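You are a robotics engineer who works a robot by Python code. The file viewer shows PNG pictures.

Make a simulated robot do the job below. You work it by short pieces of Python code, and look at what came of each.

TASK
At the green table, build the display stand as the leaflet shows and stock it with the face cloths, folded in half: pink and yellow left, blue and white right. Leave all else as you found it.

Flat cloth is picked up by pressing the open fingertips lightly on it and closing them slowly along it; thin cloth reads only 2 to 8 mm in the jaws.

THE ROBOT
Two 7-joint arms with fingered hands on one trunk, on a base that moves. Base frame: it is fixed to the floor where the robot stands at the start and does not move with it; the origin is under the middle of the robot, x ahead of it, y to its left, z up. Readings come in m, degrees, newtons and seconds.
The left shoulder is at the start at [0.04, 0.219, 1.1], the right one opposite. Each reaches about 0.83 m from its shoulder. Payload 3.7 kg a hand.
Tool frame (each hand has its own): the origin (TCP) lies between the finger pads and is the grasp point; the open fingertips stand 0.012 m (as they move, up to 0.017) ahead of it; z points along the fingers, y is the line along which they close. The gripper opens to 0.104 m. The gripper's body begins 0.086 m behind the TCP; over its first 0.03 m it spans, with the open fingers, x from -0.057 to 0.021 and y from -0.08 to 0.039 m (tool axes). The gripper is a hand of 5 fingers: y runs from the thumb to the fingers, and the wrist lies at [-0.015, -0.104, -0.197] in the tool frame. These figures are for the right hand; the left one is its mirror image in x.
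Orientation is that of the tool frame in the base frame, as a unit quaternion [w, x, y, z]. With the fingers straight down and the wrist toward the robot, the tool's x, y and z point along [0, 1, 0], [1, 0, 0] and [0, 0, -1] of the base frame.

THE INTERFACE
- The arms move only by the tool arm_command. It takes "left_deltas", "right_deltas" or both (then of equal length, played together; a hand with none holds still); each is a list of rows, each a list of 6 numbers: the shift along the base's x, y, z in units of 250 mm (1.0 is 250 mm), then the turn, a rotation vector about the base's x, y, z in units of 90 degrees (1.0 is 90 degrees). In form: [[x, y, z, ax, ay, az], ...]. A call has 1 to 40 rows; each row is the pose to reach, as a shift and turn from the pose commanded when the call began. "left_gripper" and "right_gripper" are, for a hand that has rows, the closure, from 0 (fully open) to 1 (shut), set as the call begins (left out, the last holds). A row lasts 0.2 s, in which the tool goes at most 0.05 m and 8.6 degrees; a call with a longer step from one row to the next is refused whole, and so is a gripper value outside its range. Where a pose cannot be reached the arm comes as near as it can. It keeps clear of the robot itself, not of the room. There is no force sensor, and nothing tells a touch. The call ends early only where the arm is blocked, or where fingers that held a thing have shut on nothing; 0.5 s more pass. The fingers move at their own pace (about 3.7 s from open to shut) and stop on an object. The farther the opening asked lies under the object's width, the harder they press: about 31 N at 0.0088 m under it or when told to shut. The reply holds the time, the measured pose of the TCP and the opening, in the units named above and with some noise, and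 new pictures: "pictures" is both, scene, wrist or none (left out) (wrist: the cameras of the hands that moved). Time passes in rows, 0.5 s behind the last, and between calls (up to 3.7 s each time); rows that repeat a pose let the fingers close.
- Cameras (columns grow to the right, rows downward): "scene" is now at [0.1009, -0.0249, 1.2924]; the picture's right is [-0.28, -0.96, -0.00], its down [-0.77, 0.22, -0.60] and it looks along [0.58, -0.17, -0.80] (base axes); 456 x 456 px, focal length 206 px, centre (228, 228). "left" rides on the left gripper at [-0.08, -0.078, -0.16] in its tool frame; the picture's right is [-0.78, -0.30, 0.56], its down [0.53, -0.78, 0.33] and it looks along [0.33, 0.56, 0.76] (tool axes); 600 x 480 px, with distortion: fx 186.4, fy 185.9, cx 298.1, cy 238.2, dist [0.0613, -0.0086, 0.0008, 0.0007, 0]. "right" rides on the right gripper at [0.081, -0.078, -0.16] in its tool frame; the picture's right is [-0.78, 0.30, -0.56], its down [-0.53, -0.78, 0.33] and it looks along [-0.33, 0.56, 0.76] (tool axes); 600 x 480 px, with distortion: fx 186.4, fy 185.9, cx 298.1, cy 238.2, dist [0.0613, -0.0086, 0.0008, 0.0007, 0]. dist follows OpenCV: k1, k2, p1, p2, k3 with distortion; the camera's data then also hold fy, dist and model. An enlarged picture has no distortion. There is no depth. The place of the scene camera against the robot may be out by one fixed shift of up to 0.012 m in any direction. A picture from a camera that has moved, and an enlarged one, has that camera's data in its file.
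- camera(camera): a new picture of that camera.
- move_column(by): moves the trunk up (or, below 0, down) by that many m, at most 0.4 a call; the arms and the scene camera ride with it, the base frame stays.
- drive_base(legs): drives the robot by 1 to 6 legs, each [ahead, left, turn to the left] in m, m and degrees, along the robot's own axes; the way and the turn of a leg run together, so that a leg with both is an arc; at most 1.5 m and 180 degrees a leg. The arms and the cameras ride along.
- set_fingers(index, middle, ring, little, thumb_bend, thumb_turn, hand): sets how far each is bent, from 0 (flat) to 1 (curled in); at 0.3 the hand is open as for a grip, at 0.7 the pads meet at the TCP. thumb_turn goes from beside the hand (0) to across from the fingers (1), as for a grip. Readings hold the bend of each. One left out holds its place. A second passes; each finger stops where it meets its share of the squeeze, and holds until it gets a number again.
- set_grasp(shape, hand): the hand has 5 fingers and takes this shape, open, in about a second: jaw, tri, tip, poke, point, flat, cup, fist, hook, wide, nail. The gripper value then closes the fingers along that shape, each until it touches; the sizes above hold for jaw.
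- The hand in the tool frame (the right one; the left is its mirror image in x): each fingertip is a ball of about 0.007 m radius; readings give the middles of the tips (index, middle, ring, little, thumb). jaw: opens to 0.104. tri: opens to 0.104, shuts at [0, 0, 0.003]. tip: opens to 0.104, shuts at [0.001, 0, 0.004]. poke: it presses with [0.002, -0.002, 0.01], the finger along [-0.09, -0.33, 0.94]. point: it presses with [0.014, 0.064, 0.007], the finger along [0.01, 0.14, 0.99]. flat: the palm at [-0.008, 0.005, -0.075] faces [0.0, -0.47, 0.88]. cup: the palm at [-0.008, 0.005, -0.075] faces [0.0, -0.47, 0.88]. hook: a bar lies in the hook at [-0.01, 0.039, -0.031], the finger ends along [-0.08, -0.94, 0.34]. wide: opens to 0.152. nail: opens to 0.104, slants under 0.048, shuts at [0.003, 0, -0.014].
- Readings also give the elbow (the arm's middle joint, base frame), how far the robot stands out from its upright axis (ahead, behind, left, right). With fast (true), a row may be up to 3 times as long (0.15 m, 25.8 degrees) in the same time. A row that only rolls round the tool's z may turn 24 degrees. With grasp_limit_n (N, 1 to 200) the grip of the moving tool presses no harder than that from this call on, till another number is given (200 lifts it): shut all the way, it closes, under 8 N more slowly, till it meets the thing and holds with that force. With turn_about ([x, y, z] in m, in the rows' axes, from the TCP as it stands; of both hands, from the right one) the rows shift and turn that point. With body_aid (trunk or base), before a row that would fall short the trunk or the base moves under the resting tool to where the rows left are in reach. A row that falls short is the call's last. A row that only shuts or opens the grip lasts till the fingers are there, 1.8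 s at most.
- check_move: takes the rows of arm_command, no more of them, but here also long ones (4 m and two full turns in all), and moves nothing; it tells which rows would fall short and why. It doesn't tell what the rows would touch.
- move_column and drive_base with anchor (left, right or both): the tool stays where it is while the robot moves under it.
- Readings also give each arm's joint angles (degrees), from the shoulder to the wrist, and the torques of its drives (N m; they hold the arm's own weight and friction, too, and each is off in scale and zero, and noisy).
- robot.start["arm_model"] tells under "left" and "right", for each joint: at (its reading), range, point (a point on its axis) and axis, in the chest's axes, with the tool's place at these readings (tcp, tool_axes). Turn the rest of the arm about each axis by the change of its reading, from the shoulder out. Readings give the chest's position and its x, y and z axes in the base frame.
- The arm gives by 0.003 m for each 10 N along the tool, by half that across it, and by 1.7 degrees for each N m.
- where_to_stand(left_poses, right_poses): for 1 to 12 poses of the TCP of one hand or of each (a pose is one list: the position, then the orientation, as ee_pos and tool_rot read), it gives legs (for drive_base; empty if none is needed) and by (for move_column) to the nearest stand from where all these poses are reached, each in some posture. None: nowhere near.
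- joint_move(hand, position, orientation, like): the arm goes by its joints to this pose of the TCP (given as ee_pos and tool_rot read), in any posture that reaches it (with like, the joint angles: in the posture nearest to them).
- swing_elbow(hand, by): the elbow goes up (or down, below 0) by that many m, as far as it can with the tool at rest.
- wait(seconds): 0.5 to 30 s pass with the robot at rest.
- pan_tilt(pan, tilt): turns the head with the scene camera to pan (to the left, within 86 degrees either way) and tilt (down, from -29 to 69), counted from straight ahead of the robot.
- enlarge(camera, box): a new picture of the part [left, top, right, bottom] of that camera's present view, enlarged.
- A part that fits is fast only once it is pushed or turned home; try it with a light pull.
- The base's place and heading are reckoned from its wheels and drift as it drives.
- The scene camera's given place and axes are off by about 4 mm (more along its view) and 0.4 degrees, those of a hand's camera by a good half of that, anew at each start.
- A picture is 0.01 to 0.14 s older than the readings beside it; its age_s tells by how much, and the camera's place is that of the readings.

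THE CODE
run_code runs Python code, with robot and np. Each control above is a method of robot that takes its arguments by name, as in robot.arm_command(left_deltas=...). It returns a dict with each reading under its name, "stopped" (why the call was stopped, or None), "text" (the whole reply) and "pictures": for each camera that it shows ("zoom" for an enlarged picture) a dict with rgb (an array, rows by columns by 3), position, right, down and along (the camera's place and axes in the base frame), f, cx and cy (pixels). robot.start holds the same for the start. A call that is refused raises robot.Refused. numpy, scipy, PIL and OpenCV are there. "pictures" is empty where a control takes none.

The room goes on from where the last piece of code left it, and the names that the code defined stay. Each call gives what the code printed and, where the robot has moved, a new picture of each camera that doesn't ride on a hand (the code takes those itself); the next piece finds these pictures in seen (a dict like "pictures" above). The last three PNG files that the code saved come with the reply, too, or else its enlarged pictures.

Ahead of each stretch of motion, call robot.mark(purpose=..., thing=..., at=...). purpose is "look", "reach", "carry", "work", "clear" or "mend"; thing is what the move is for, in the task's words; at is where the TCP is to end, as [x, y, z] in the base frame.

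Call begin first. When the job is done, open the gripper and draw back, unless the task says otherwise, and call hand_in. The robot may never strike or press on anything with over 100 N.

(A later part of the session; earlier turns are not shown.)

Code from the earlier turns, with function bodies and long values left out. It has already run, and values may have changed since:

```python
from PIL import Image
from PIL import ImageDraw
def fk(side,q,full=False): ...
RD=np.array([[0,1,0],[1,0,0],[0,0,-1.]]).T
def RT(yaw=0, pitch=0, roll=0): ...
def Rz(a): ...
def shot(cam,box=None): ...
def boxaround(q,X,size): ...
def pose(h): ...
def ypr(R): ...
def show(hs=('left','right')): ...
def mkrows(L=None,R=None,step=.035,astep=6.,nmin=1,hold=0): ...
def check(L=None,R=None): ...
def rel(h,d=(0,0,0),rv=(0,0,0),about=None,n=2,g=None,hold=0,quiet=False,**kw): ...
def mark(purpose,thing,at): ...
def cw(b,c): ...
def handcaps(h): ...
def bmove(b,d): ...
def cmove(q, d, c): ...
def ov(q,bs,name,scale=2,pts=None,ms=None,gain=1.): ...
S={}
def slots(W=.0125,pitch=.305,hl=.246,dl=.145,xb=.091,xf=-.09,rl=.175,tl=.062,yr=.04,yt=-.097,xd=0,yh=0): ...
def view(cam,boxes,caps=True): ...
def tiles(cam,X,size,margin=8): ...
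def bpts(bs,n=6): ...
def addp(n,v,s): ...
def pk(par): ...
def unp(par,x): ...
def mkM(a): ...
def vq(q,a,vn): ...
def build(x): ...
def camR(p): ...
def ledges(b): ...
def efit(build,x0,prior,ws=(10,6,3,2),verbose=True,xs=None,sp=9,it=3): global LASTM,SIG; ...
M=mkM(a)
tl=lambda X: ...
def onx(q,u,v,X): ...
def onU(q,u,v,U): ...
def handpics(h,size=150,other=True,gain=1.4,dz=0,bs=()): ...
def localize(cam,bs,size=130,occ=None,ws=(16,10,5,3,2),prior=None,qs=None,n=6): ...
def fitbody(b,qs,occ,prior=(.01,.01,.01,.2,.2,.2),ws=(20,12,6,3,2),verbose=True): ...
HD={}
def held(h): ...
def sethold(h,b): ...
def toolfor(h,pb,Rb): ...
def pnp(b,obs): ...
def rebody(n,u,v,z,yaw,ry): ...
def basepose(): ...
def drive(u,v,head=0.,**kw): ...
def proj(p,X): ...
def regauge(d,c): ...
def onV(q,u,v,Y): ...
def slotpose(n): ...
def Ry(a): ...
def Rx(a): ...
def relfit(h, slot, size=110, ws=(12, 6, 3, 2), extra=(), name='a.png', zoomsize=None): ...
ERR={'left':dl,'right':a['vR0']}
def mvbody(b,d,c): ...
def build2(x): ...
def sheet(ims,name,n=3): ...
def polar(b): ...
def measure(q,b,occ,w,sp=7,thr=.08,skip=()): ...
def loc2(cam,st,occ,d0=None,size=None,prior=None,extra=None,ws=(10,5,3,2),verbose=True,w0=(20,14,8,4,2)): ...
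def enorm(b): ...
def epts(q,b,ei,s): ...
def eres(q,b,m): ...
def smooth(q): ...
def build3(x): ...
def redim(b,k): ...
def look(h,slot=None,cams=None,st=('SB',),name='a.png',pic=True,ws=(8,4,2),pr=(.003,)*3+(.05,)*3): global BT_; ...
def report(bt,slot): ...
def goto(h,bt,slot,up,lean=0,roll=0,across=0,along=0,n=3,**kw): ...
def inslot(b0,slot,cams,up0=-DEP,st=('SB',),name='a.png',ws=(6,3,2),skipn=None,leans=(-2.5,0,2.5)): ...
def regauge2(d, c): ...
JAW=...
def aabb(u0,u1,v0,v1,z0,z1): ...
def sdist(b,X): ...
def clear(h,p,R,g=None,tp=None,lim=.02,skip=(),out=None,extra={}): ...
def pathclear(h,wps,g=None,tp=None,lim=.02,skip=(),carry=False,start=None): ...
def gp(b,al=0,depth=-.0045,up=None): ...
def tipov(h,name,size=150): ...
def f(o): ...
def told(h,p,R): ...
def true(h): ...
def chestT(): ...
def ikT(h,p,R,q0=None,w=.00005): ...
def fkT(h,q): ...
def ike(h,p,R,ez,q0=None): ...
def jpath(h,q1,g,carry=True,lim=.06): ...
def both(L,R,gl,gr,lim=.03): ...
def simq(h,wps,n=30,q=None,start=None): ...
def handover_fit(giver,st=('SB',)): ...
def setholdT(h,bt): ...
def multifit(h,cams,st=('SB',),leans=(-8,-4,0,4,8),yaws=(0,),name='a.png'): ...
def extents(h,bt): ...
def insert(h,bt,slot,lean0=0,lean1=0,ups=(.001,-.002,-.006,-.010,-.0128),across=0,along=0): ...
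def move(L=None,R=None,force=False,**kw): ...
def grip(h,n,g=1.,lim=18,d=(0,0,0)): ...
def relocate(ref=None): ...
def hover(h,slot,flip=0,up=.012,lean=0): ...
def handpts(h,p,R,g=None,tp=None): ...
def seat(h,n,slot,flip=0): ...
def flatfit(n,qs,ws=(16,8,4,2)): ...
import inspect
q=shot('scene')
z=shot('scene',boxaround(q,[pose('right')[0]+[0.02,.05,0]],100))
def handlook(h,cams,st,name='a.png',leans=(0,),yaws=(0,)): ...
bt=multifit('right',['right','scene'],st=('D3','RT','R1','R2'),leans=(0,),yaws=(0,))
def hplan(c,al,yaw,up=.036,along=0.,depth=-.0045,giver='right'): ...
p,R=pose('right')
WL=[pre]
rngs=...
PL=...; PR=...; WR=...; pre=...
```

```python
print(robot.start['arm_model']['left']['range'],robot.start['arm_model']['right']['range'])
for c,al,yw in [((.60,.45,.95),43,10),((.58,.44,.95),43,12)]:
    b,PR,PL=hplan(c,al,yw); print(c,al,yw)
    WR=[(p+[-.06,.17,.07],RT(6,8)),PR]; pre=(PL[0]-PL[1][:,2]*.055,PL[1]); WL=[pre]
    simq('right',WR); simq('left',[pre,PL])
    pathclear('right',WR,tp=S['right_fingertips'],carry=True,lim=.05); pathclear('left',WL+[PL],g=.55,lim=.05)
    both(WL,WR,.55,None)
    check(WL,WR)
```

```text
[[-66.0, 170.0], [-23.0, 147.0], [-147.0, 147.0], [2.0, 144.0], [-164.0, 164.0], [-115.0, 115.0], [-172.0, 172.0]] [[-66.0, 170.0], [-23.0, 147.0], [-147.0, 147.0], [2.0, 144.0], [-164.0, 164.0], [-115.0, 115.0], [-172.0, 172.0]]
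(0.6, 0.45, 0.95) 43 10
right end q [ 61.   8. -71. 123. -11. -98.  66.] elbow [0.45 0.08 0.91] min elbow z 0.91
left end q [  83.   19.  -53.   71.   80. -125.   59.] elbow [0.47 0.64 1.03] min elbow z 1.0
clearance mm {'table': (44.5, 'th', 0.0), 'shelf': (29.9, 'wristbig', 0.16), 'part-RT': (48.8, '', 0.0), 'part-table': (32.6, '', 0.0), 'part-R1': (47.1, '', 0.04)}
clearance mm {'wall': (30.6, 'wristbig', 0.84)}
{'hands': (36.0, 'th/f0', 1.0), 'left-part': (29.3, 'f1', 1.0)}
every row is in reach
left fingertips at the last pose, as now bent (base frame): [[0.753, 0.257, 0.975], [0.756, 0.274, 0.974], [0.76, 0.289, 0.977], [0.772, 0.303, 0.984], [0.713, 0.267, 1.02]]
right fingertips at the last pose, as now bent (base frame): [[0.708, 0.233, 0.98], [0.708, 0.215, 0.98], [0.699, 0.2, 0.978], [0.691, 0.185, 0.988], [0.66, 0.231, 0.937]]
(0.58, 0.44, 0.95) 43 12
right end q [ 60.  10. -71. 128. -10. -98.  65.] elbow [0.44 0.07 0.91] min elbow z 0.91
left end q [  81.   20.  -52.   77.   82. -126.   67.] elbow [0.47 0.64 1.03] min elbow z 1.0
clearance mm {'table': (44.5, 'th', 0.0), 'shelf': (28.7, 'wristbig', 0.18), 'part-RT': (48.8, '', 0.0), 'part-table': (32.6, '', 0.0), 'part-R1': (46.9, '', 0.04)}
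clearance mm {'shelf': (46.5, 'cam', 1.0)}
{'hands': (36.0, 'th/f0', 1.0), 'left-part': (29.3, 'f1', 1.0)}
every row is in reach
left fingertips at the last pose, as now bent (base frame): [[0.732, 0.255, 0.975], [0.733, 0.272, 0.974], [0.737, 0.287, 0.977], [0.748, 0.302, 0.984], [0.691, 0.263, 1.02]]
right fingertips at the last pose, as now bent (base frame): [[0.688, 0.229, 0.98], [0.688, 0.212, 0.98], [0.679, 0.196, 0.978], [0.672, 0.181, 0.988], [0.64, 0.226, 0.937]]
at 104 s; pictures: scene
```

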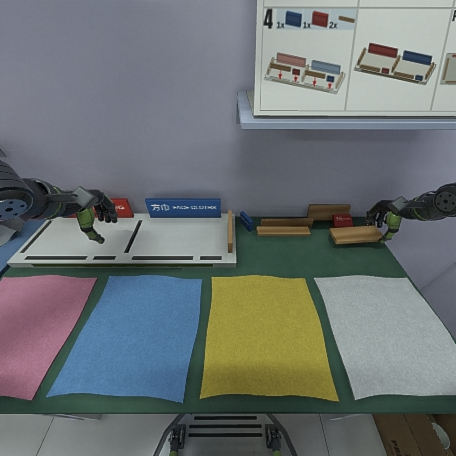

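```python
for c,al,yw in [((.60,.44,.95),54,12),((.61,.44,.94),50,10),((.60,.44,.97),56,10)]:
    b,PR,PL=hplan(c,al,yw); print(c,al,yw)
    WR=[(p+[-.06,.17,.06],RT(6,8)),PR]; pre=(PL[0]-PL[1][:,2]*.055,PL[1]); WL=[pre]
    simq('right',WR); simq('left',[pre,PL])
    print(robot.check_move(**mkrows(WL+[PL],WR))['text'].split('\n')[0])
```

```text
(0.6, 0.44, 0.95) 54 12
right end q [ 52.  12. -72. 125. -27. -86.  65.] elbow [0.42 0.06 0.87] min elbow z 0.87
left end q [  82.   21.  -53.   83.   75. -122.   66.] elbow [0.47 0.65 1.03] min elbow z 1.0
every row is in reach
(0.61, 0.44, 0.94) 50 10
right end q [ 53.  11. -71. 123. -23. -89.  65.] elbow [0.42 0.07 0.88] min elbow z 0.88
left end q [  82.   19.  -54.   76.   75. -121.   60.] elbow [0.47 0.64 1.03] min elbow z 1.0
every row is in reach
(0.6, 0.44, 0.97) 56 10
right end q [ 55.  11. -73. 126. -28. -91.  66.] elbow [0.43 0.07 0.89] min elbow z 0.89
left end q [  84.   21.  -53.   83.   75. -123.   65.] elbow [0.47 0.64 1.04] min elbow z 1.0
every row is in reach
at 104 s; pictures: scene
```

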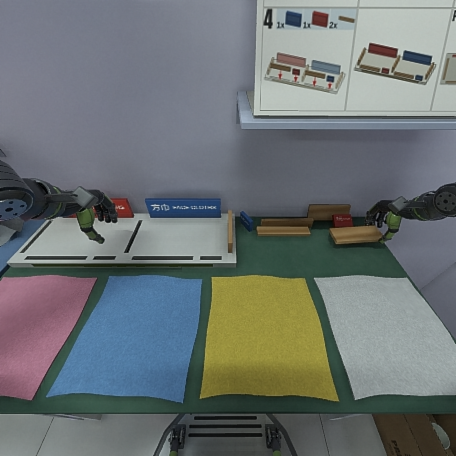

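```python
b,PR,PL=hplan((.60,.44,.945),50,8)
WR=[(p+[-.06,.17,.055],RT(6,8)),PR]; pre=(PL[0]-PL[1][:,2]*.045,PL[1]); WL=[pre]
simq('right',WR); pathclear('right',WR,tp=S['right_fingertips'],carry=True,lim=.03); pathclear('left',WL+[PL],g=.55,lim=.03); both(WL,WR,.55,None)
mark('carry','divider',PR[0])
move(L=WL,R=WR)
b1,qg,qt=handover_fit('right',st=('SB','RH','BH','D1'))
ims=[]
for cam in('left','right','scene'):
    q=shot(cam); z=shot(cam,boxaround(q,bpts([b1]),220 if cam!='scene' else 130)); ims.append(ov(cmove(z,ERR[cam],z['tool'][0] if cam!='scene' else np.array(z['position'])),list(M.values())+[b1],None,1.1,gain=1.3))
sheet(ims,'a.png',3)
```

```text
right end q [ 55.   9. -73. 124. -24. -95.  66.] elbow [0.43 0.08 0.89] min elbow z 0.89
clearance mm {}
clearance mm {}
{'hands': (33.2, 'th/f0', 1.0), 'left-part': (21.3, 'f1', 1.0)}
left T [0.6299 0.4379 0.9917] ypr [  7.74 -40.09  -0.28] w 0.0467 q [99.3, 21.5, -75.8, 66.3, 93.7, -111.1, 54.9] elbow [0.47 0.64 1.11]
right T [0.5974 0.3912 0.9573] ypr [ 7.84 49.61  2.52] w 0.0462 q [55.8, 9.5, -73.7, 124.7, -23.6, -95.6, 66.2] elbow [0.43 0.07 0.89]
edge fit: n 2155 median px 0.25 inl 0.88
right true-told mm [-3.2  7.4 -5.1] deg [-1.05 -0.32  0.23] sig [0.05 0.08 0.05]
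edge fit: n 1168 median px 0.42 inl 0.78
left true-told mm [ 1.3  4.8 -1.7] deg [-0.34  0.1  -0.11] sig [0.23 0.22 0.11]
edge fit: n 1757 median px 0.18 inl 0.97
scene true-told mm [ 0.1 -3.5 -1.5] deg [-0.13 -0.07  0.01] sig [0.27 0.29 0.5 ]
edge fit: n 792 median px 0.28 inl 0.79
body p [0.5776 0.4507 0.9238] yaw,pitch(top to wall+),roll [ 8.44 40.4  -0.64] sig mm [0.06 0.05 0.05] [0.07 0.14 0.11]
at 108 s; pictures: scene, a.png
```

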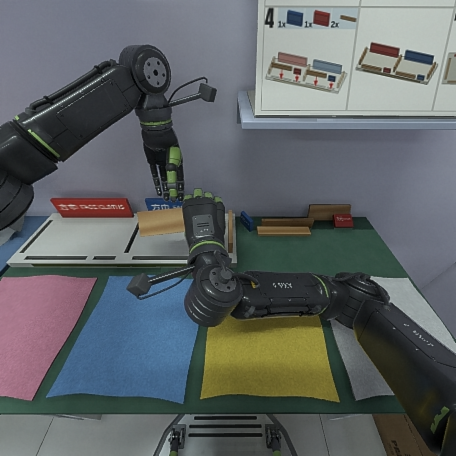

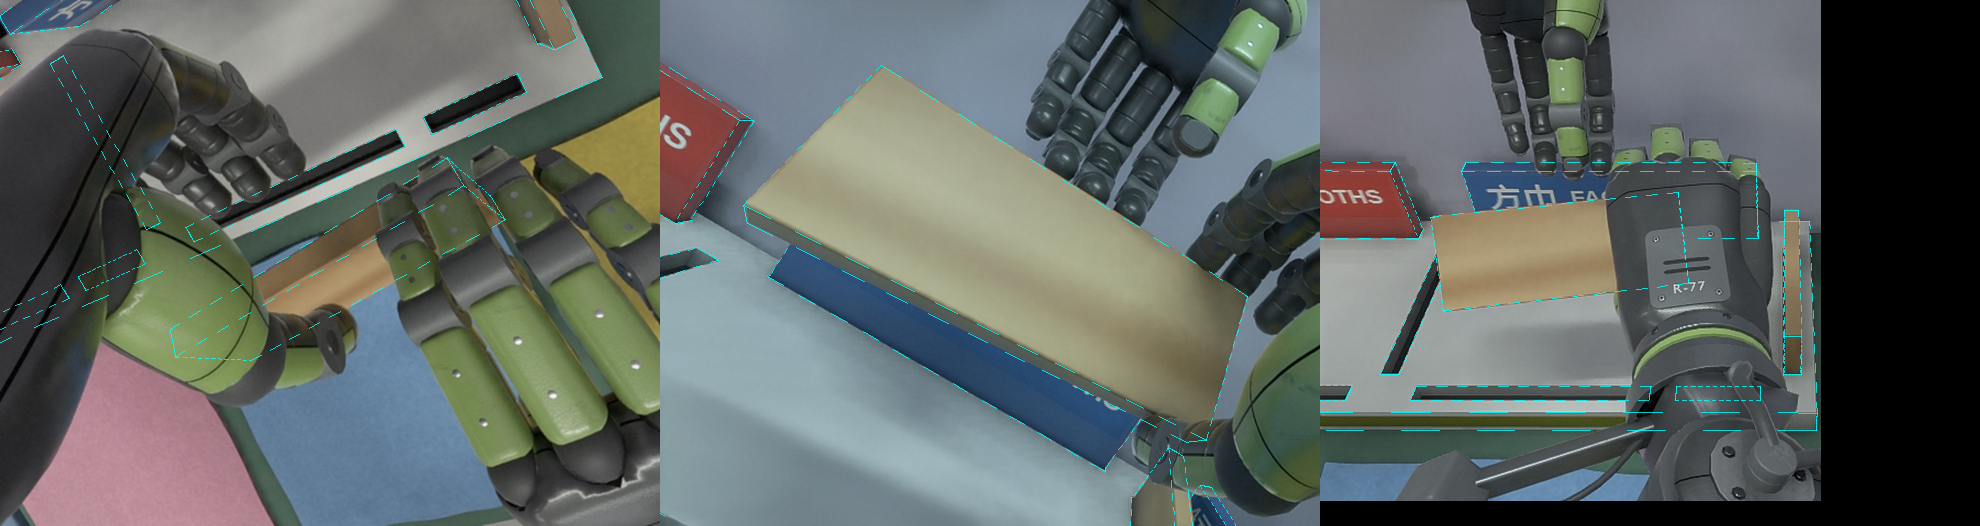

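```python
setholdT('right',b1)
PL=told('left',gp(b1,0.002,-.0035,.036),b1['R']@RD)
both([PL],None,.55,None)
mark('reach','divider',PL[0])
move(L=[PL],nmin=4)
ims=[]
for cam in('left','right','scene'):
    q=shot(cam); z=shot(cam,boxaround(q,bpts([b1]),220 if cam!='scene' else 130)); ims.append(ov(cmove(z,ERR[cam],z['tool'][0] if cam!='scene' else np.array(z['position'])),[b1],None,1.1,gain=1.3))
sheet(ims,'a.png',3)
```

```text
{'hands': (18.7, 'th/f0', 0.03), 'left-part': (13.1, 'f0', 0.51)}
left T [0.5963 0.4505 0.9549] ypr [  9.08 -40.01   0.3 ] w 0.0467 q [100.0, 29.8, -83.8, 81.1, 99.6, -103.9, 62.1] elbow [0.45 0.69 1.11]
at 110 s; pictures: scene, a.png
```

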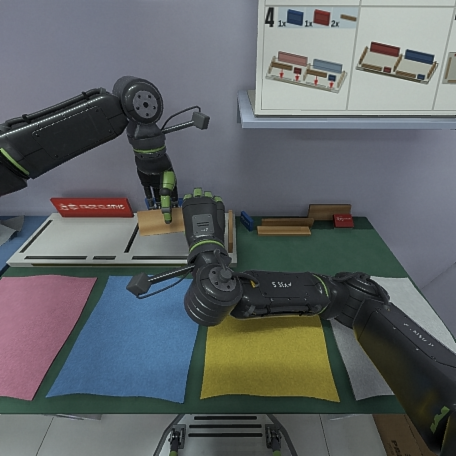

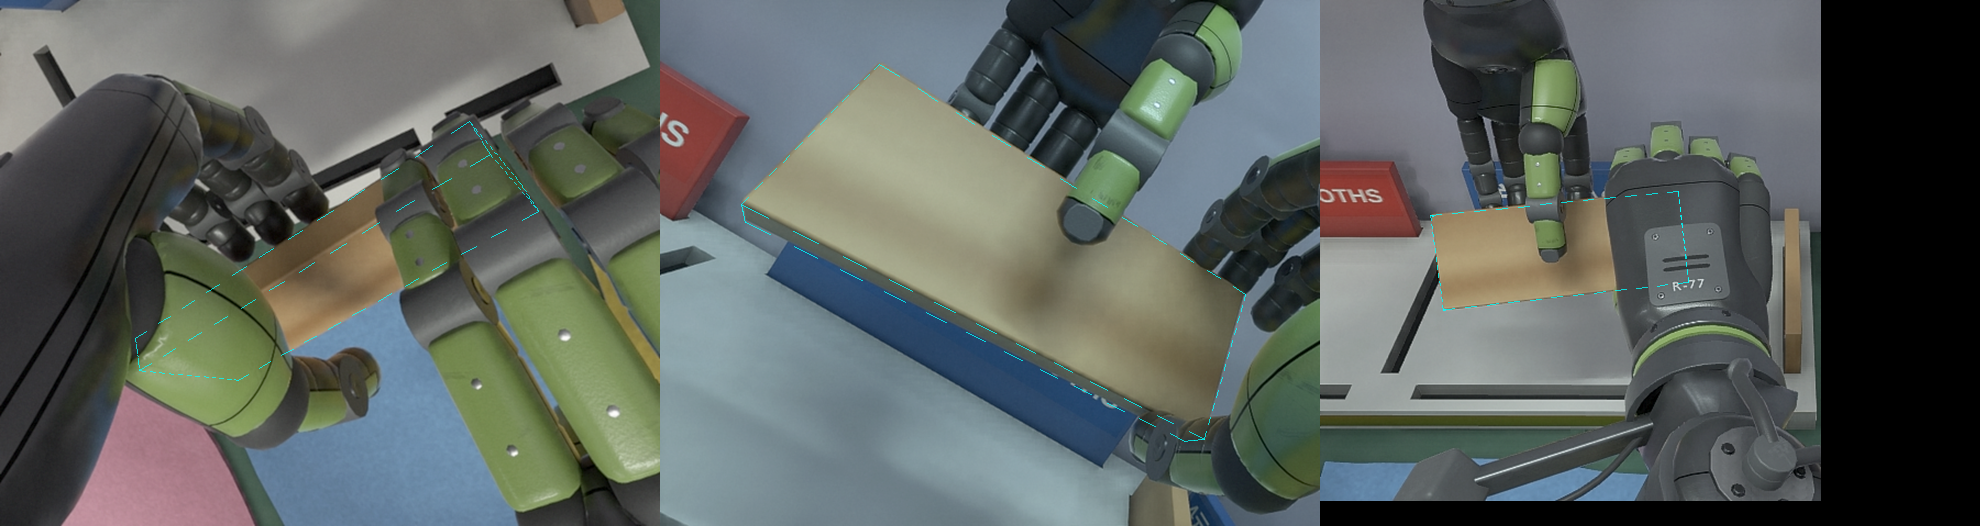

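```python
mark('reach','divider',pose('left')[0])
rel('left',b1['R'][:,0]*.005,n=2,g=1.,hold=7,grasp_limit_n=18)
print(S['left_width'],S['left_bend'],np.array(S['left_fingertips']).round(4),S['right_width'])
ims=[]
for cam in('left','right','scene'):
    q=shot(cam); z=shot(cam,boxaround(q,bpts([b1]),220 if cam!='scene' else 130)); ims.append(ov(cmove(z,ERR[cam],z['tool'][0] if cam!='scene' else np.array(z['position'])),[b1],None,1.1,gain=1.3))
sheet(ims,'a.png',3)
```

```text
left T [0.5991 0.4508 0.9529] ypr [  8.86 -40.22   0.21] w 0.003 q [99.6, 29.5, -83.9, 80.3, 99.3, -103.7, 61.3] elbow [0.45 0.68 1.11]
0.003 [0.7, 0.7, 0.7, 0.71, 0.66, 1.0] [[-0.0058  0.0081  0.0044]
 [ 0.0112  0.0069  0.0045]
 [ 0.0276  0.0068  0.0002]
 [ 0.0432  0.0055 -0.0125]
 [-0.0009 -0.0139  0.0029]] 0.0466
at 112 s; pictures: scene, a.png
```

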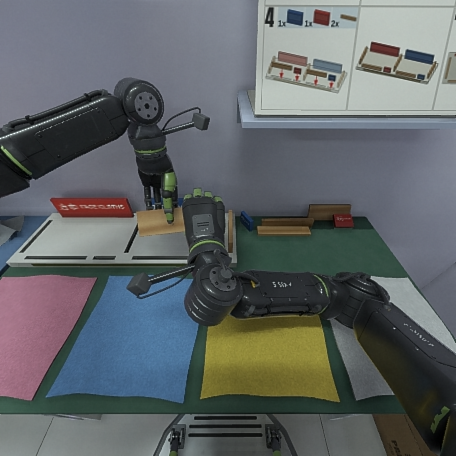

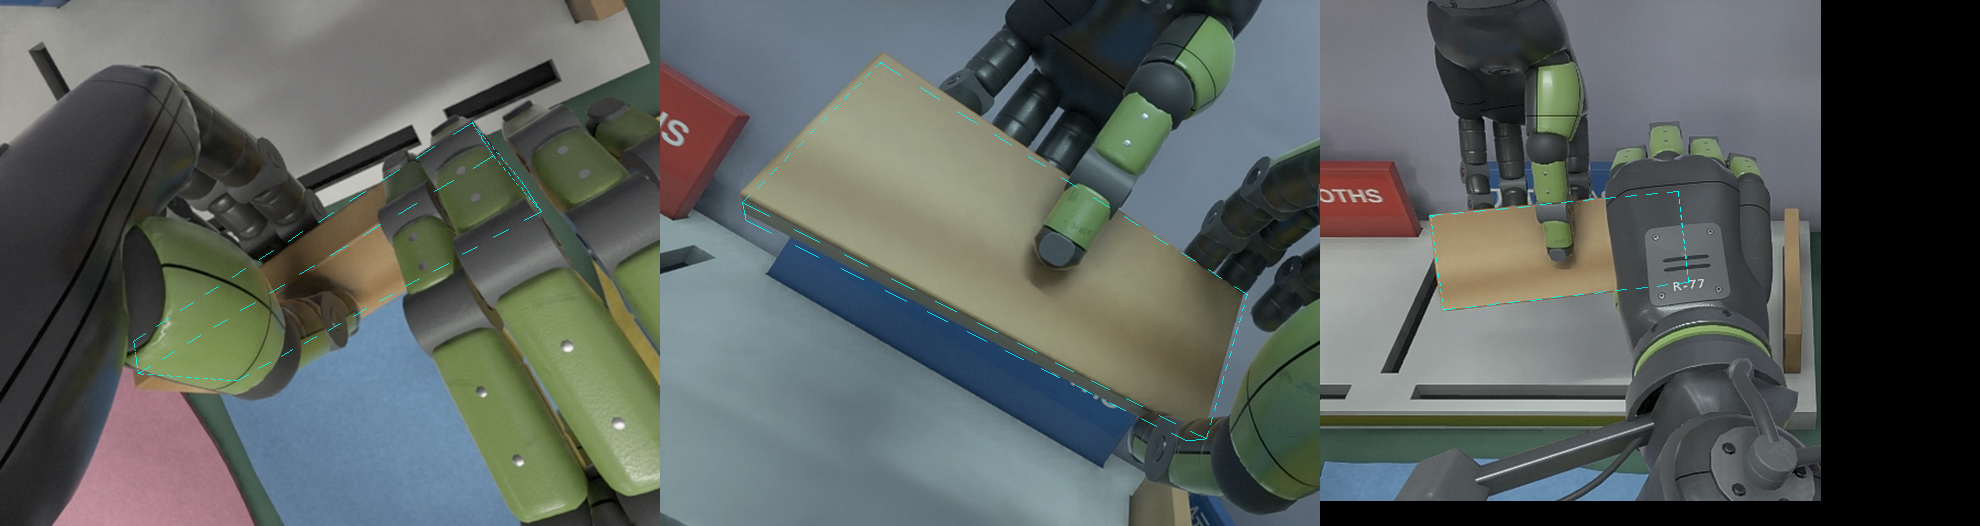

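```python
show(); print(S['t'],S['left_width'],S['left_bend'])
print({k:cw(M['D3'],k).round(4).tolist() for k in ('LFb','RFb','LFt','RFt','RBt','RBb')})
print({k:cw(M['RT'],k).round(4).tolist() for k in ('LFb','RFb','LFt','RFt','RBt','RBb')})
print({k:cw(M['R2'],k).round(4).tolist() for k in ('LFb','RFb','LFt','RFt','RBt','RBb')})
print({k:cw(M['R1'],k).round(4).tolist() for k in ('LFb','RFb','LFt','RFt','RBt','RBb')})
q=shot('scene'); z=shot('scene',boxaround(q,[[.77,.02,.79]],110)); ov(cmove(z,ERR['scene'],np.array(z['position'])),list(M.values()),'a.png',2,gain=1.5)
```

```text
left T [0.5991 0.4508 0.9529] ypr [  8.86 -40.22   0.21] w 0.003 q [99.6, 29.5, -83.9, 80.3, 99.3, -103.7, 61.3] elbow [0.45 0.68 1.11]
right T [0.5982 0.3917 0.9571] ypr [ 7.94 49.65  2.48] w 0.0466 q [55.9, 9.5, -73.6, 124.6, -23.4, -95.5, 66.2] elbow [0.43 0.07 0.89]
112.3 0.003 [0.7, 0.7, 0.7, 0.71, 0.66, 1.0]
{'LFb': [0.7858, 0.038, 0.7767], 'RFb': [0.7863, -0.1048, 0.7764], 'LFt': [0.8058, 0.0379, 0.828], 'RFt': [0.8063, -0.1048, 0.8276], 'RBt': [0.8178, -0.1048, 0.8231], 'RBb': [0.7978, -0.1047, 0.7719]}
{'LFb': [0.7474, -0.0451, 0.7825], 'RFb': [0.749, -0.1061, 0.7823], 'LFt': [0.7865, -0.0441, 0.8044], 'RFt': [0.7881, -0.1052, 0.8042], 'RBt': [0.7942, -0.105, 0.7934], 'RBb': [0.7551, -0.1059, 0.7715]}
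{'LFb': [0.7481, 0.2078, 0.7721], 'RFb': [0.7522, 0.0344, 0.7714], 'LFt': [0.7478, 0.2076, 0.8059], 'RFt': [0.752, 0.0343, 0.8052], 'RBt': [0.7644, 0.0345, 0.8053], 'RBb': [0.7646, 0.0347, 0.7715]}
{'LFb': [0.7127, 0.2234, 0.7834], 'RFb': [0.7112, 0.05, 0.7834], 'LFt': [0.7465, 0.2231, 0.7834], 'RFt': [0.745, 0.0497, 0.7834], 'RBt': [0.745, 0.0497, 0.771], 'RBb': [0.7112, 0.05, 0.771]}
at 112 s; pictures: a.png
```

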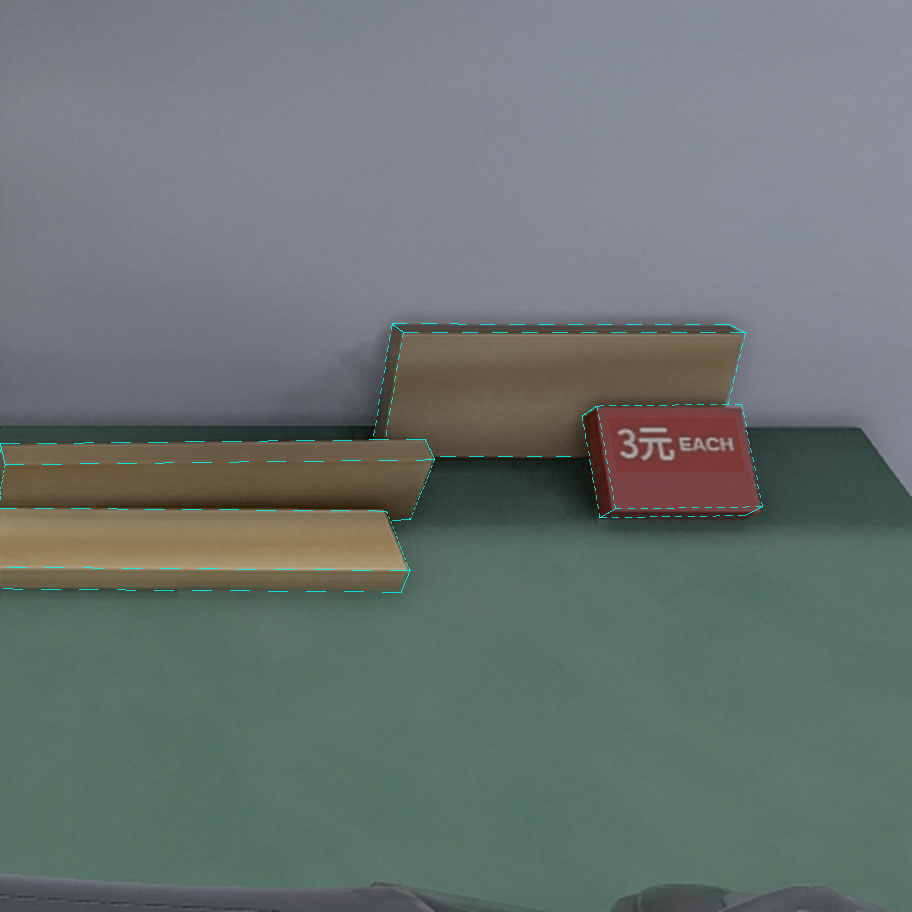

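```python
HD['left']=dict(HD['right']); setholdT('left',b1); HDr_old=HD.pop('right')
pr,Rr=pose('right'); pl,Rl=pose('left')
g3=.655; Rh=RT(0,30)
tpg=JAW[0]*(1-g3)+JAW[1]*g3; tipc=(tpg[0]+tpg[1])/2
hook=np.array([.8088,-.027,.8345])-Rh@tipc   # true TCP when the tips touch the top face
print('hook',hook.round(4),clear('right',hook,Rh,g=g3,lim=.03))
ERRr0=np.array([.0032,-.0065,-.0057,-.0029,.0173,.0133])
pre=(hook+[-.02,0,.025]-ERRr0[:3],Rh)
WR=[(pr-Rr[:,2]*.04,Rr),(np.array([.60,.22,.925]),RT(5,35)),(np.array([.69,.03,.88]),RT(0,25)),pre]
simq('right',WR); pathclear('right',WR,g=.3,lim=.03)
for flip in(0,180):
    ph,Rhv=hover('left','Dl',flip,up=.05); print(flip,ph.round(3),ypr(Rhv))
```

```text
hook [ 0.7853 -0.0247  0.8255] {'D3': (-0.3, 'f0'), 'RT': (17.2, 'th'), 'wall': (-3.1, 'f1')}
right end q [ 46.  58. -45.  96.  28. -41.  45.] elbow [ 0.31 -0.15  0.94] min elbow z 0.89
clearance mm {'wall': (11.0, 'f1', 1.0)}
0 [0.692 0.918 0.881] [90.125   0.3637  0.2932]
180 [0.695 0.918 0.881] [-89.8751  -0.3061   0.4964]
at 112 s; pictures: none, as the robot has not moved
```

```python
g3=.70
tpg=JAW[0]*(1-g3)+JAW[1]*g3; tipc=(tpg[0]+tpg[1])/2
for pt in(34,38,42):
    Rh=RT(0,pt); hook=np.array([.8085,-.027,.8345])-Rh@tipc; print(pt,hook.round(4),clear('right',hook,Rh,g=g3,lim=.03))
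Rh=RT(0,38); hook=np.array([.8085,-.027,.8345])-Rh@tipc
pre=(hook+[-.015,0,.02]-ERRr0[:3],Rh)
WR=[(pr-Rr[:,2]*.04,Rr),(np.array([.62,.22,.925]),RT(5,35)),(np.array([.71,.03,.88]),RT(0,32)),pre]
simq('right',WR); pathclear('right',WR,g=.5,lim=.03)
WL=[(pl+[0,.01,0],Rl),(np.array([.62,.56,.94]),RT(35,-15)),(np.array([.66,.66,.915]),RT(85,0))]
ql,ez=simq('left',WL); pathclear('left',WL,tp=S['left_fingertips'],carry=True,lim=.04)
simq('left',[(np.array([.692,.668,.83]),RT(85,0))],q=ql,start=WL[-1])
both(WL,WR,None,.3)
check(WL,WR)
```

```text
34 [ 0.7876 -0.0246  0.8251] {'D3': (-0.4, 'f0'), 'RT': (15.4, 'th'), 'wall': (-2.1, 'f1')}
38 [ 0.7883 -0.0246  0.8237] {'D3': (-0.4, 'f0'), 'RT': (13.9, 'th'), 'table': (27.5, 'th'), 'wall': (-1.1, 'f1')}
42 [ 0.7891 -0.0246  0.8223] {'D3': (-0.5, 'f0'), 'RT': (12.7, 'th'), 'table': (25.0, 'th'), 'wall': (0.0, 'f1')}
right end q [ 40.  57. -44.  96.  11. -33.  58.] elbow [ 0.3  -0.15  0.93] min elbow z 0.89
clearance mm {'wall': (14.1, 'f1', 1.0), 'D3': (27.7, 'f1', 1.0)}
left end q [ 100.   42.  -96.   87.   67. -114.  122.] elbow [0.41 0.75 1.1 ] min elbow z 1.1
clearance mm {}
left end q [  92.   39.  -99.   78.   62. -103.  122.] elbow [0.43 0.73 1.06] min elbow z 1.06
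{'hands': (26.2, 'th/f0', 0.0), 'right-part': (7.8, 'f0', 0.0)}
every row is in reach
left fingertips at the last pose, as now bent (base frame): [[0.819, 0.467, 0.91], [0.803, 0.472, 0.91], [0.788, 0.476, 0.913], [0.773, 0.482, 0.926], [0.806, 0.448, 0.911]]
right fingertips at the last pose, as now bent (base frame): [[0.76, -0.224, 0.865], [0.756, -0.239, 0.865], [0.744, -0.252, 0.864], [0.734, -0.265, 0.874], [0.709, -0.214, 0.826]]
at 112 s; pictures: scene
```

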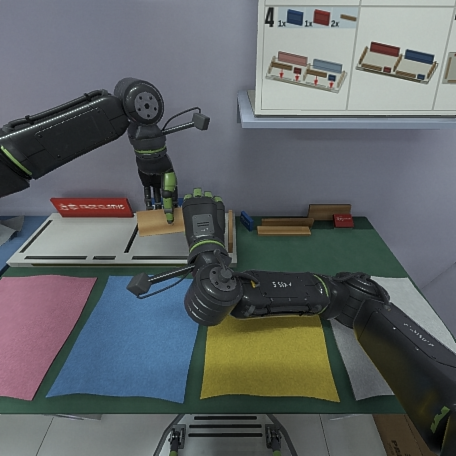

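```python
mark('clear','divider',pr-Rr[:,2]*.035)
rel('right',(0,0,0),n=1,g=.36,quiet=True)
print(S['right_width'],S['left_width'],np.array(S['left_fingertips']).round(4))
rel('right',-Rr[:,2]*.035,n=2)
bt=multifit('left',['left','right','scene'],st=('SB','RH','BH','D1'),leans=(-4,4),yaws=(0,6))
```

```text
0.0675 0.0026 [[-0.0067  0.0099  0.0044]
 [ 0.0118  0.0072  0.0038]
 [ 0.0274  0.0056 -0.0003]
 [ 0.042   0.005  -0.0122]
 [-0.0024 -0.0129  0.0029]]
right T [0.5712 0.3868 0.9801] ypr [ 7.79 49.53  2.63] w 0.0686 q [56.8, 7.3, -72.4, 129.9, -23.0, -102.2, 62.3] elbow [0.44 0.09 0.89]
score 650 930 in hand [-1.  -2.4 35. ] [11.42  2.67 -0.  ]
at 114 s; pictures: scene
```

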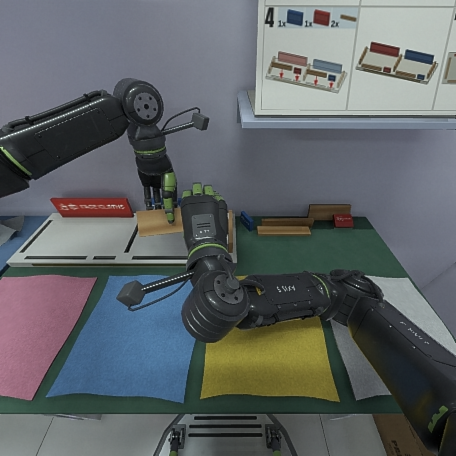

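```python
pr,Rr=pose('right'); pl,Rl=pose('left')
WR=[(np.array([.60,.22,.935]),RT(5,36)),(np.array([.71,.03,.88]),RT(0,34)),pre]
WL=[(np.array([.615,.55,.945]),RT(32,-18)),(np.array([.67,.655,.91]),RT(78,0))]
simq('right',WR); pathclear('right',WR,g=.5,lim=.03); simq('left',WL); pathclear('left',WL,tp=S['left_fingertips'],carry=True,lim=.04); both(WL,WR,None,.5)
mark('reach','divider',pre[0])
move(L=WL,R=WR,gr=g3)
d,qs=loc2('right',[M['D3'],M['RT'],M['R1'],M['R2']],list(M.values()))
print(true('right')[0].round(4),ypr(true('right')[1]),np.array(S['right_fingertips']).round(4))
def tipview(h,cams=None,name='a.png',size=120,bs=None,at=None):
    p,R=true(h); tp=p+np.array(S[h+'_fingertips'])@R.T; ims=[]
    for cam in cams or [h,'scene']:
        q=shot(cam); z=shot(cam,boxaround(q,[p if at is None else at],size if cam!='scene' else 76)); z=cmove(z,ERR[cam],z['tool'][0] if cam!='scene' else np.array(z['position']))
        sc=1.5 if cam!='scene' else 1.6
        im=ov(z,list(M.values()) if bs is None else bs,None,sc,gain=1.5); dr=ImageDraw.Draw(im); uv=proj(z,tp); dep=(tp-z['position'])@z['along']
        for (x,y),dd in zip(uv,dep):
            r=.007*z['f']/dd*sc; x=(x+.5)*sc; y=(y+.5)*sc; dr.ellipse([x-r,y-r,x+r,y+r],outline=(255,60,60))
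        ims.append(im)
    W=sum(i.size[0] for i in ims); I=Image.new('RGB',(W,max(i.size[1] for i in ims))); x=0
    for i in ims: I.paste(i,(x,0)); x+=i.size[0]
    I.save(name); print('tips',tp.round(4).tolist())
from PIL import ImageDraw
tipview('right')
```

```text
right end q [ 40.  57. -43.  96.  12. -33.  57.] elbow [ 0.3  -0.15  0.93] min elbow z 0.89
clearance mm {'wall': (14.5, 'f1', 1.0), 'D3': (28.3, 'f1', 1.0)}
left end q [ 100.   43.  -96.   88.   65. -110.  117.] elbow [0.41 0.75 1.1 ] min elbow z 1.1
clearance mm {'part-RH': (36.2, '', 1.0)}
{'hands': (30.9, 'th/f0', 0.0), 'right-part': (40.2, 'th', 0.0)}
left T [0.6704 0.6552 0.9094] ypr [77.84  0.08  0.14] w 0.0022 q [105.6, 42.5, -104.4, 88.3, 69.4, -105.8, 118.2] elbow [0.41 0.74 1.12]
right T [ 0.7703 -0.0181  0.8486] ypr [ 0.24 37.99 -0.04] w 0.0314 q [40.0, 57.3, -43.2, 96.3, 11.4, -33.0, 57.0] elbow [ 0.3  -0.15  0.93]
edge fit: n 954 median px 0.4 inl 0.8
right true-told mm [ 2.3 -3.9 -7.9] deg [-0.85  0.23  0.47] sig [0.07 0.04 0.06]
[ 0.7726 -0.022   0.8407] [ 1.3602 37.7437 -1.1115] [[ 0.0057  0.0219  0.0039]
 [-0.0113  0.0225  0.0038]
 [-0.0286  0.0228 -0.0001]
 [-0.0424  0.0243 -0.0113]
 [-0.0002 -0.0237  0.002 ]]
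tips [[0.7922, -0.0159, 0.851], [0.7929, -0.0329, 0.8517], [0.7909, -0.0502, 0.8552], [0.7854, -0.0639, 0.8652], [0.7551, -0.0227, 0.8246]]
at 118 s; pictures: scene, a.png
```

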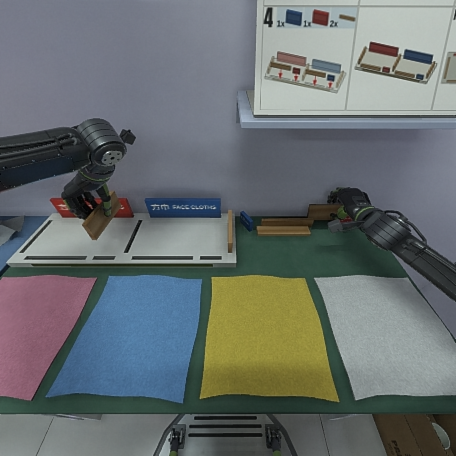

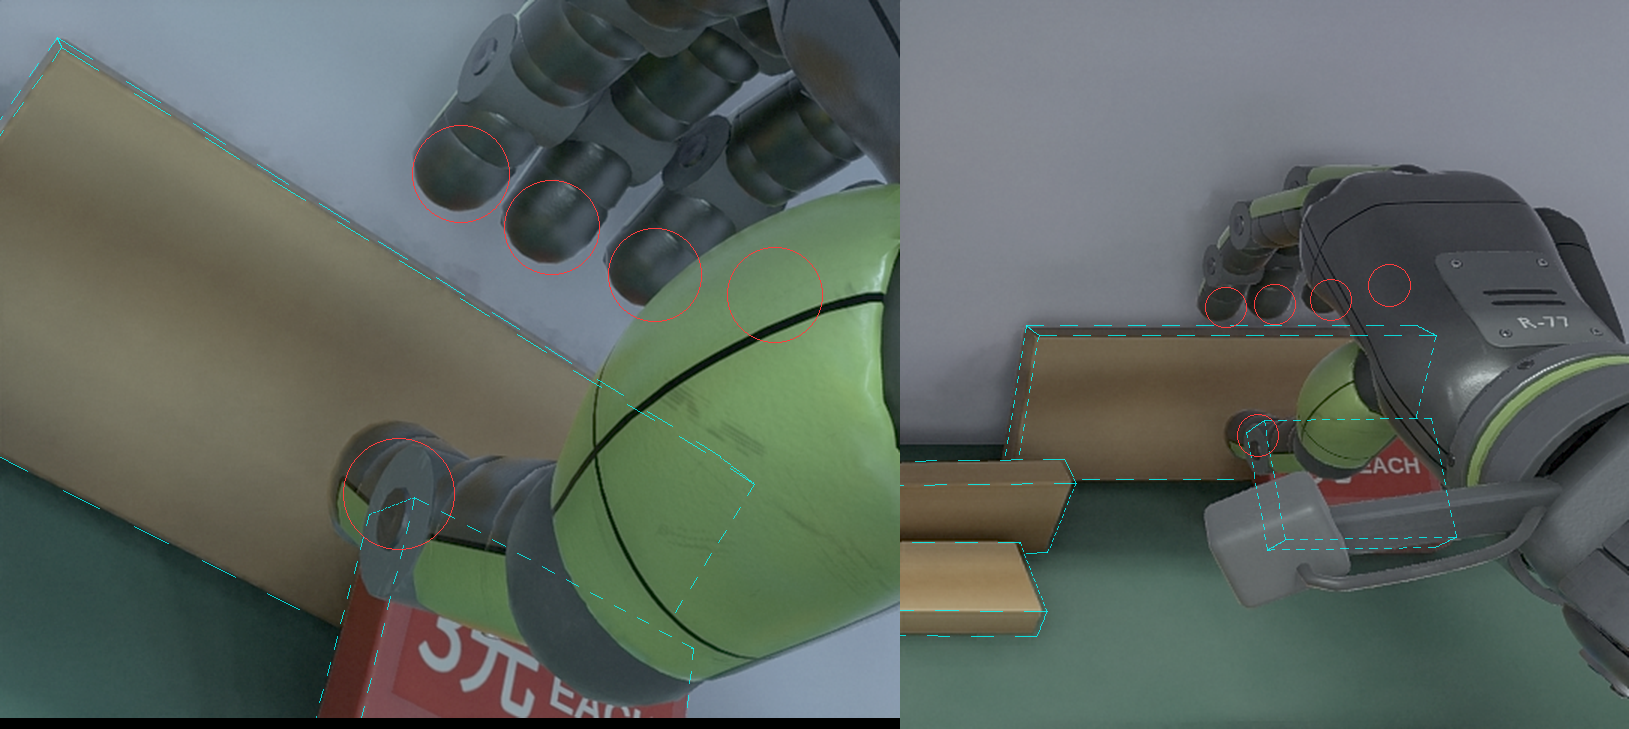

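```python
def tipmean(h,ii=(0,1)):
    p,R=true(h); return (p+np.array(S[h+'_fingertips'])@R.T)[list(ii)].mean(0)
t0=tipmean('right'); pr,Rr=pose('right'); Rn=Rz(-1.2)@Rr
d1=np.array([.8068,-.0245,.841])-t0; d2=np.array([.8075,-.0245,.8312])-t0
mark('reach','divider',pr+d2)
move(R=[(pr+d1,Rn),(pr+d2,Rn)],nmin=5)
print('cmd',(pr+d2).round(4),np.array(S['right_fingertips']).round(4))
d,qs=loc2('right',[M['RT'],M['R1'],M['R2'],M['D3']],list(M.values()))
tipview('right')
```

```text
right T [ 0.7805 -0.0181  0.8351] ypr [-1.53 39.16  0.14] w 0.0301 q [38.3, 53.2, -41.5, 92.5, 6.1, -32.1, 58.4] elbow [ 0.3  -0.14  0.91]
cmd [ 0.7853 -0.0182  0.8285] [[ 0.0057  0.0219  0.0039]
 [-0.0108  0.0184  0.0035]
 [-0.0286  0.0228 -0.0001]
 [-0.0424  0.0243 -0.0113]
 [-0.0002 -0.0237  0.002 ]]
edge fit: n 809 median px 0.38 inl 0.83
right true-told mm [ 2.3 -3.1 -8.4] deg [-0.95 -0.11  0.29] sig [0.09 0.05 0.09]
tips [[0.8023, -0.0158, 0.8375], [0.799, -0.0323, 0.8358], [0.7998, -0.05, 0.8416], [0.7936, -0.0635, 0.8514], [0.7657, -0.0214, 0.8101]]
at 120 s; pictures: scene, a.png
```

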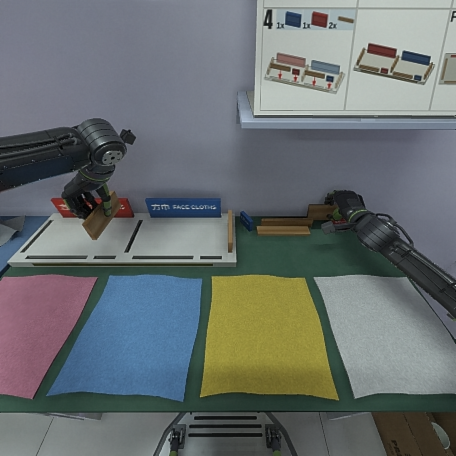

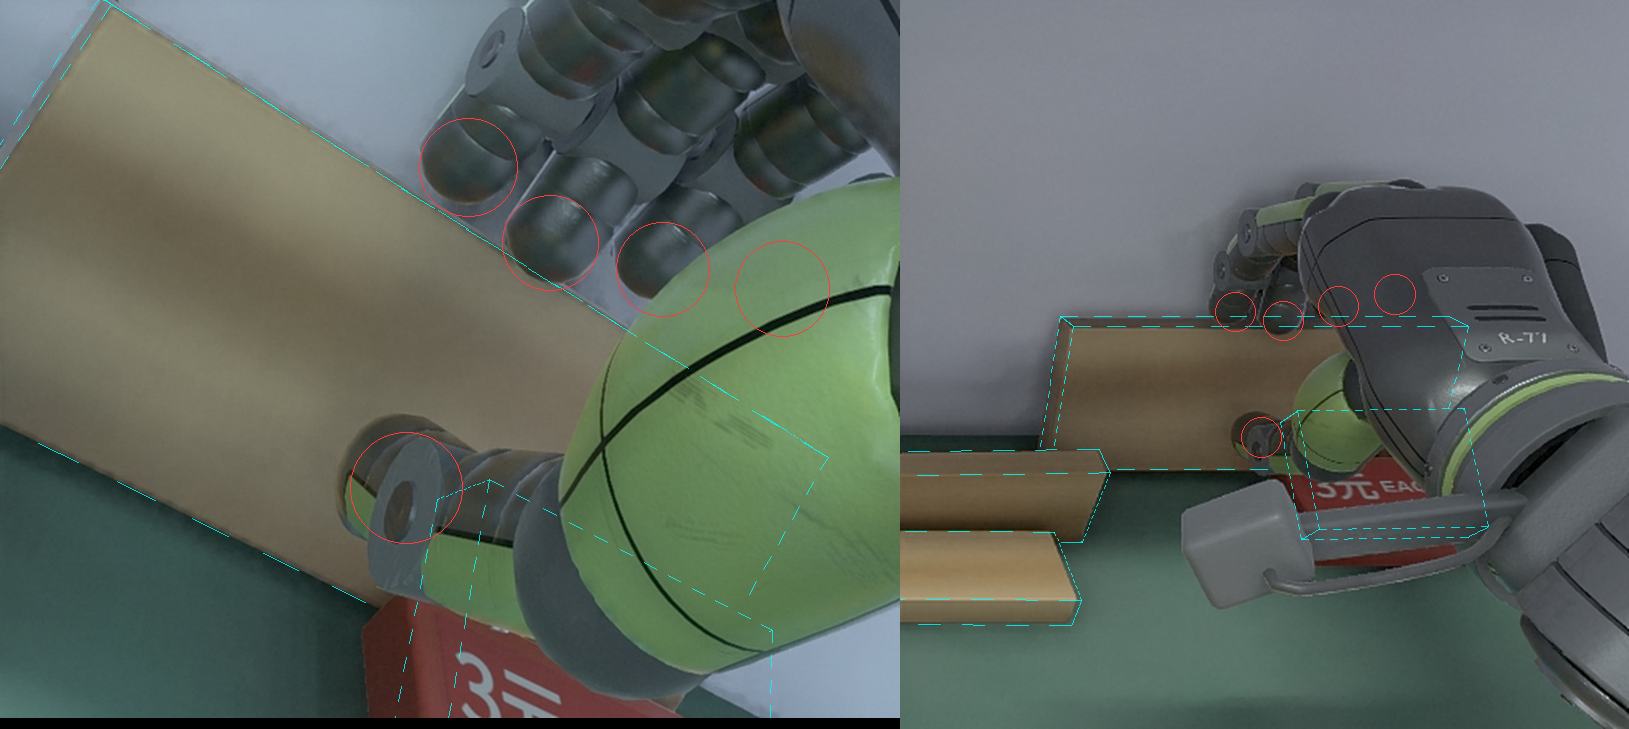

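```python
print(S['right_joint torques'],S['right_bend'],S['chest position'],basepose())
q=shot('right'); zA=shot('right',boxaround(q,[pose('right')[0]+pose('right')[1]@[0.01,.02,-.03]],170)); ov(zA,[],'a.png',2,gain=1.8)
q=shot('scene'); zB=shot('scene',boxaround(q,[pose('right')[0]+[0,0,.0]],76)); ov(zB,[],'b.png',2,gain=1.8)
q=shot('left'); ov(q,[],'c.png',1.5)
```

```text
[7.88, 6.32, 2.47, 1.17, -0.28, 0.28, 0.0] [0.58, 0.62, 0.58, 0.58, 0.58, 1.0] [0.2077, 0.2837, 1.0587] (array([0.1229, 0.3302]), np.float64(-0.1895116684872864))
at 120 s; pictures: a.png, b.png, c.png
```

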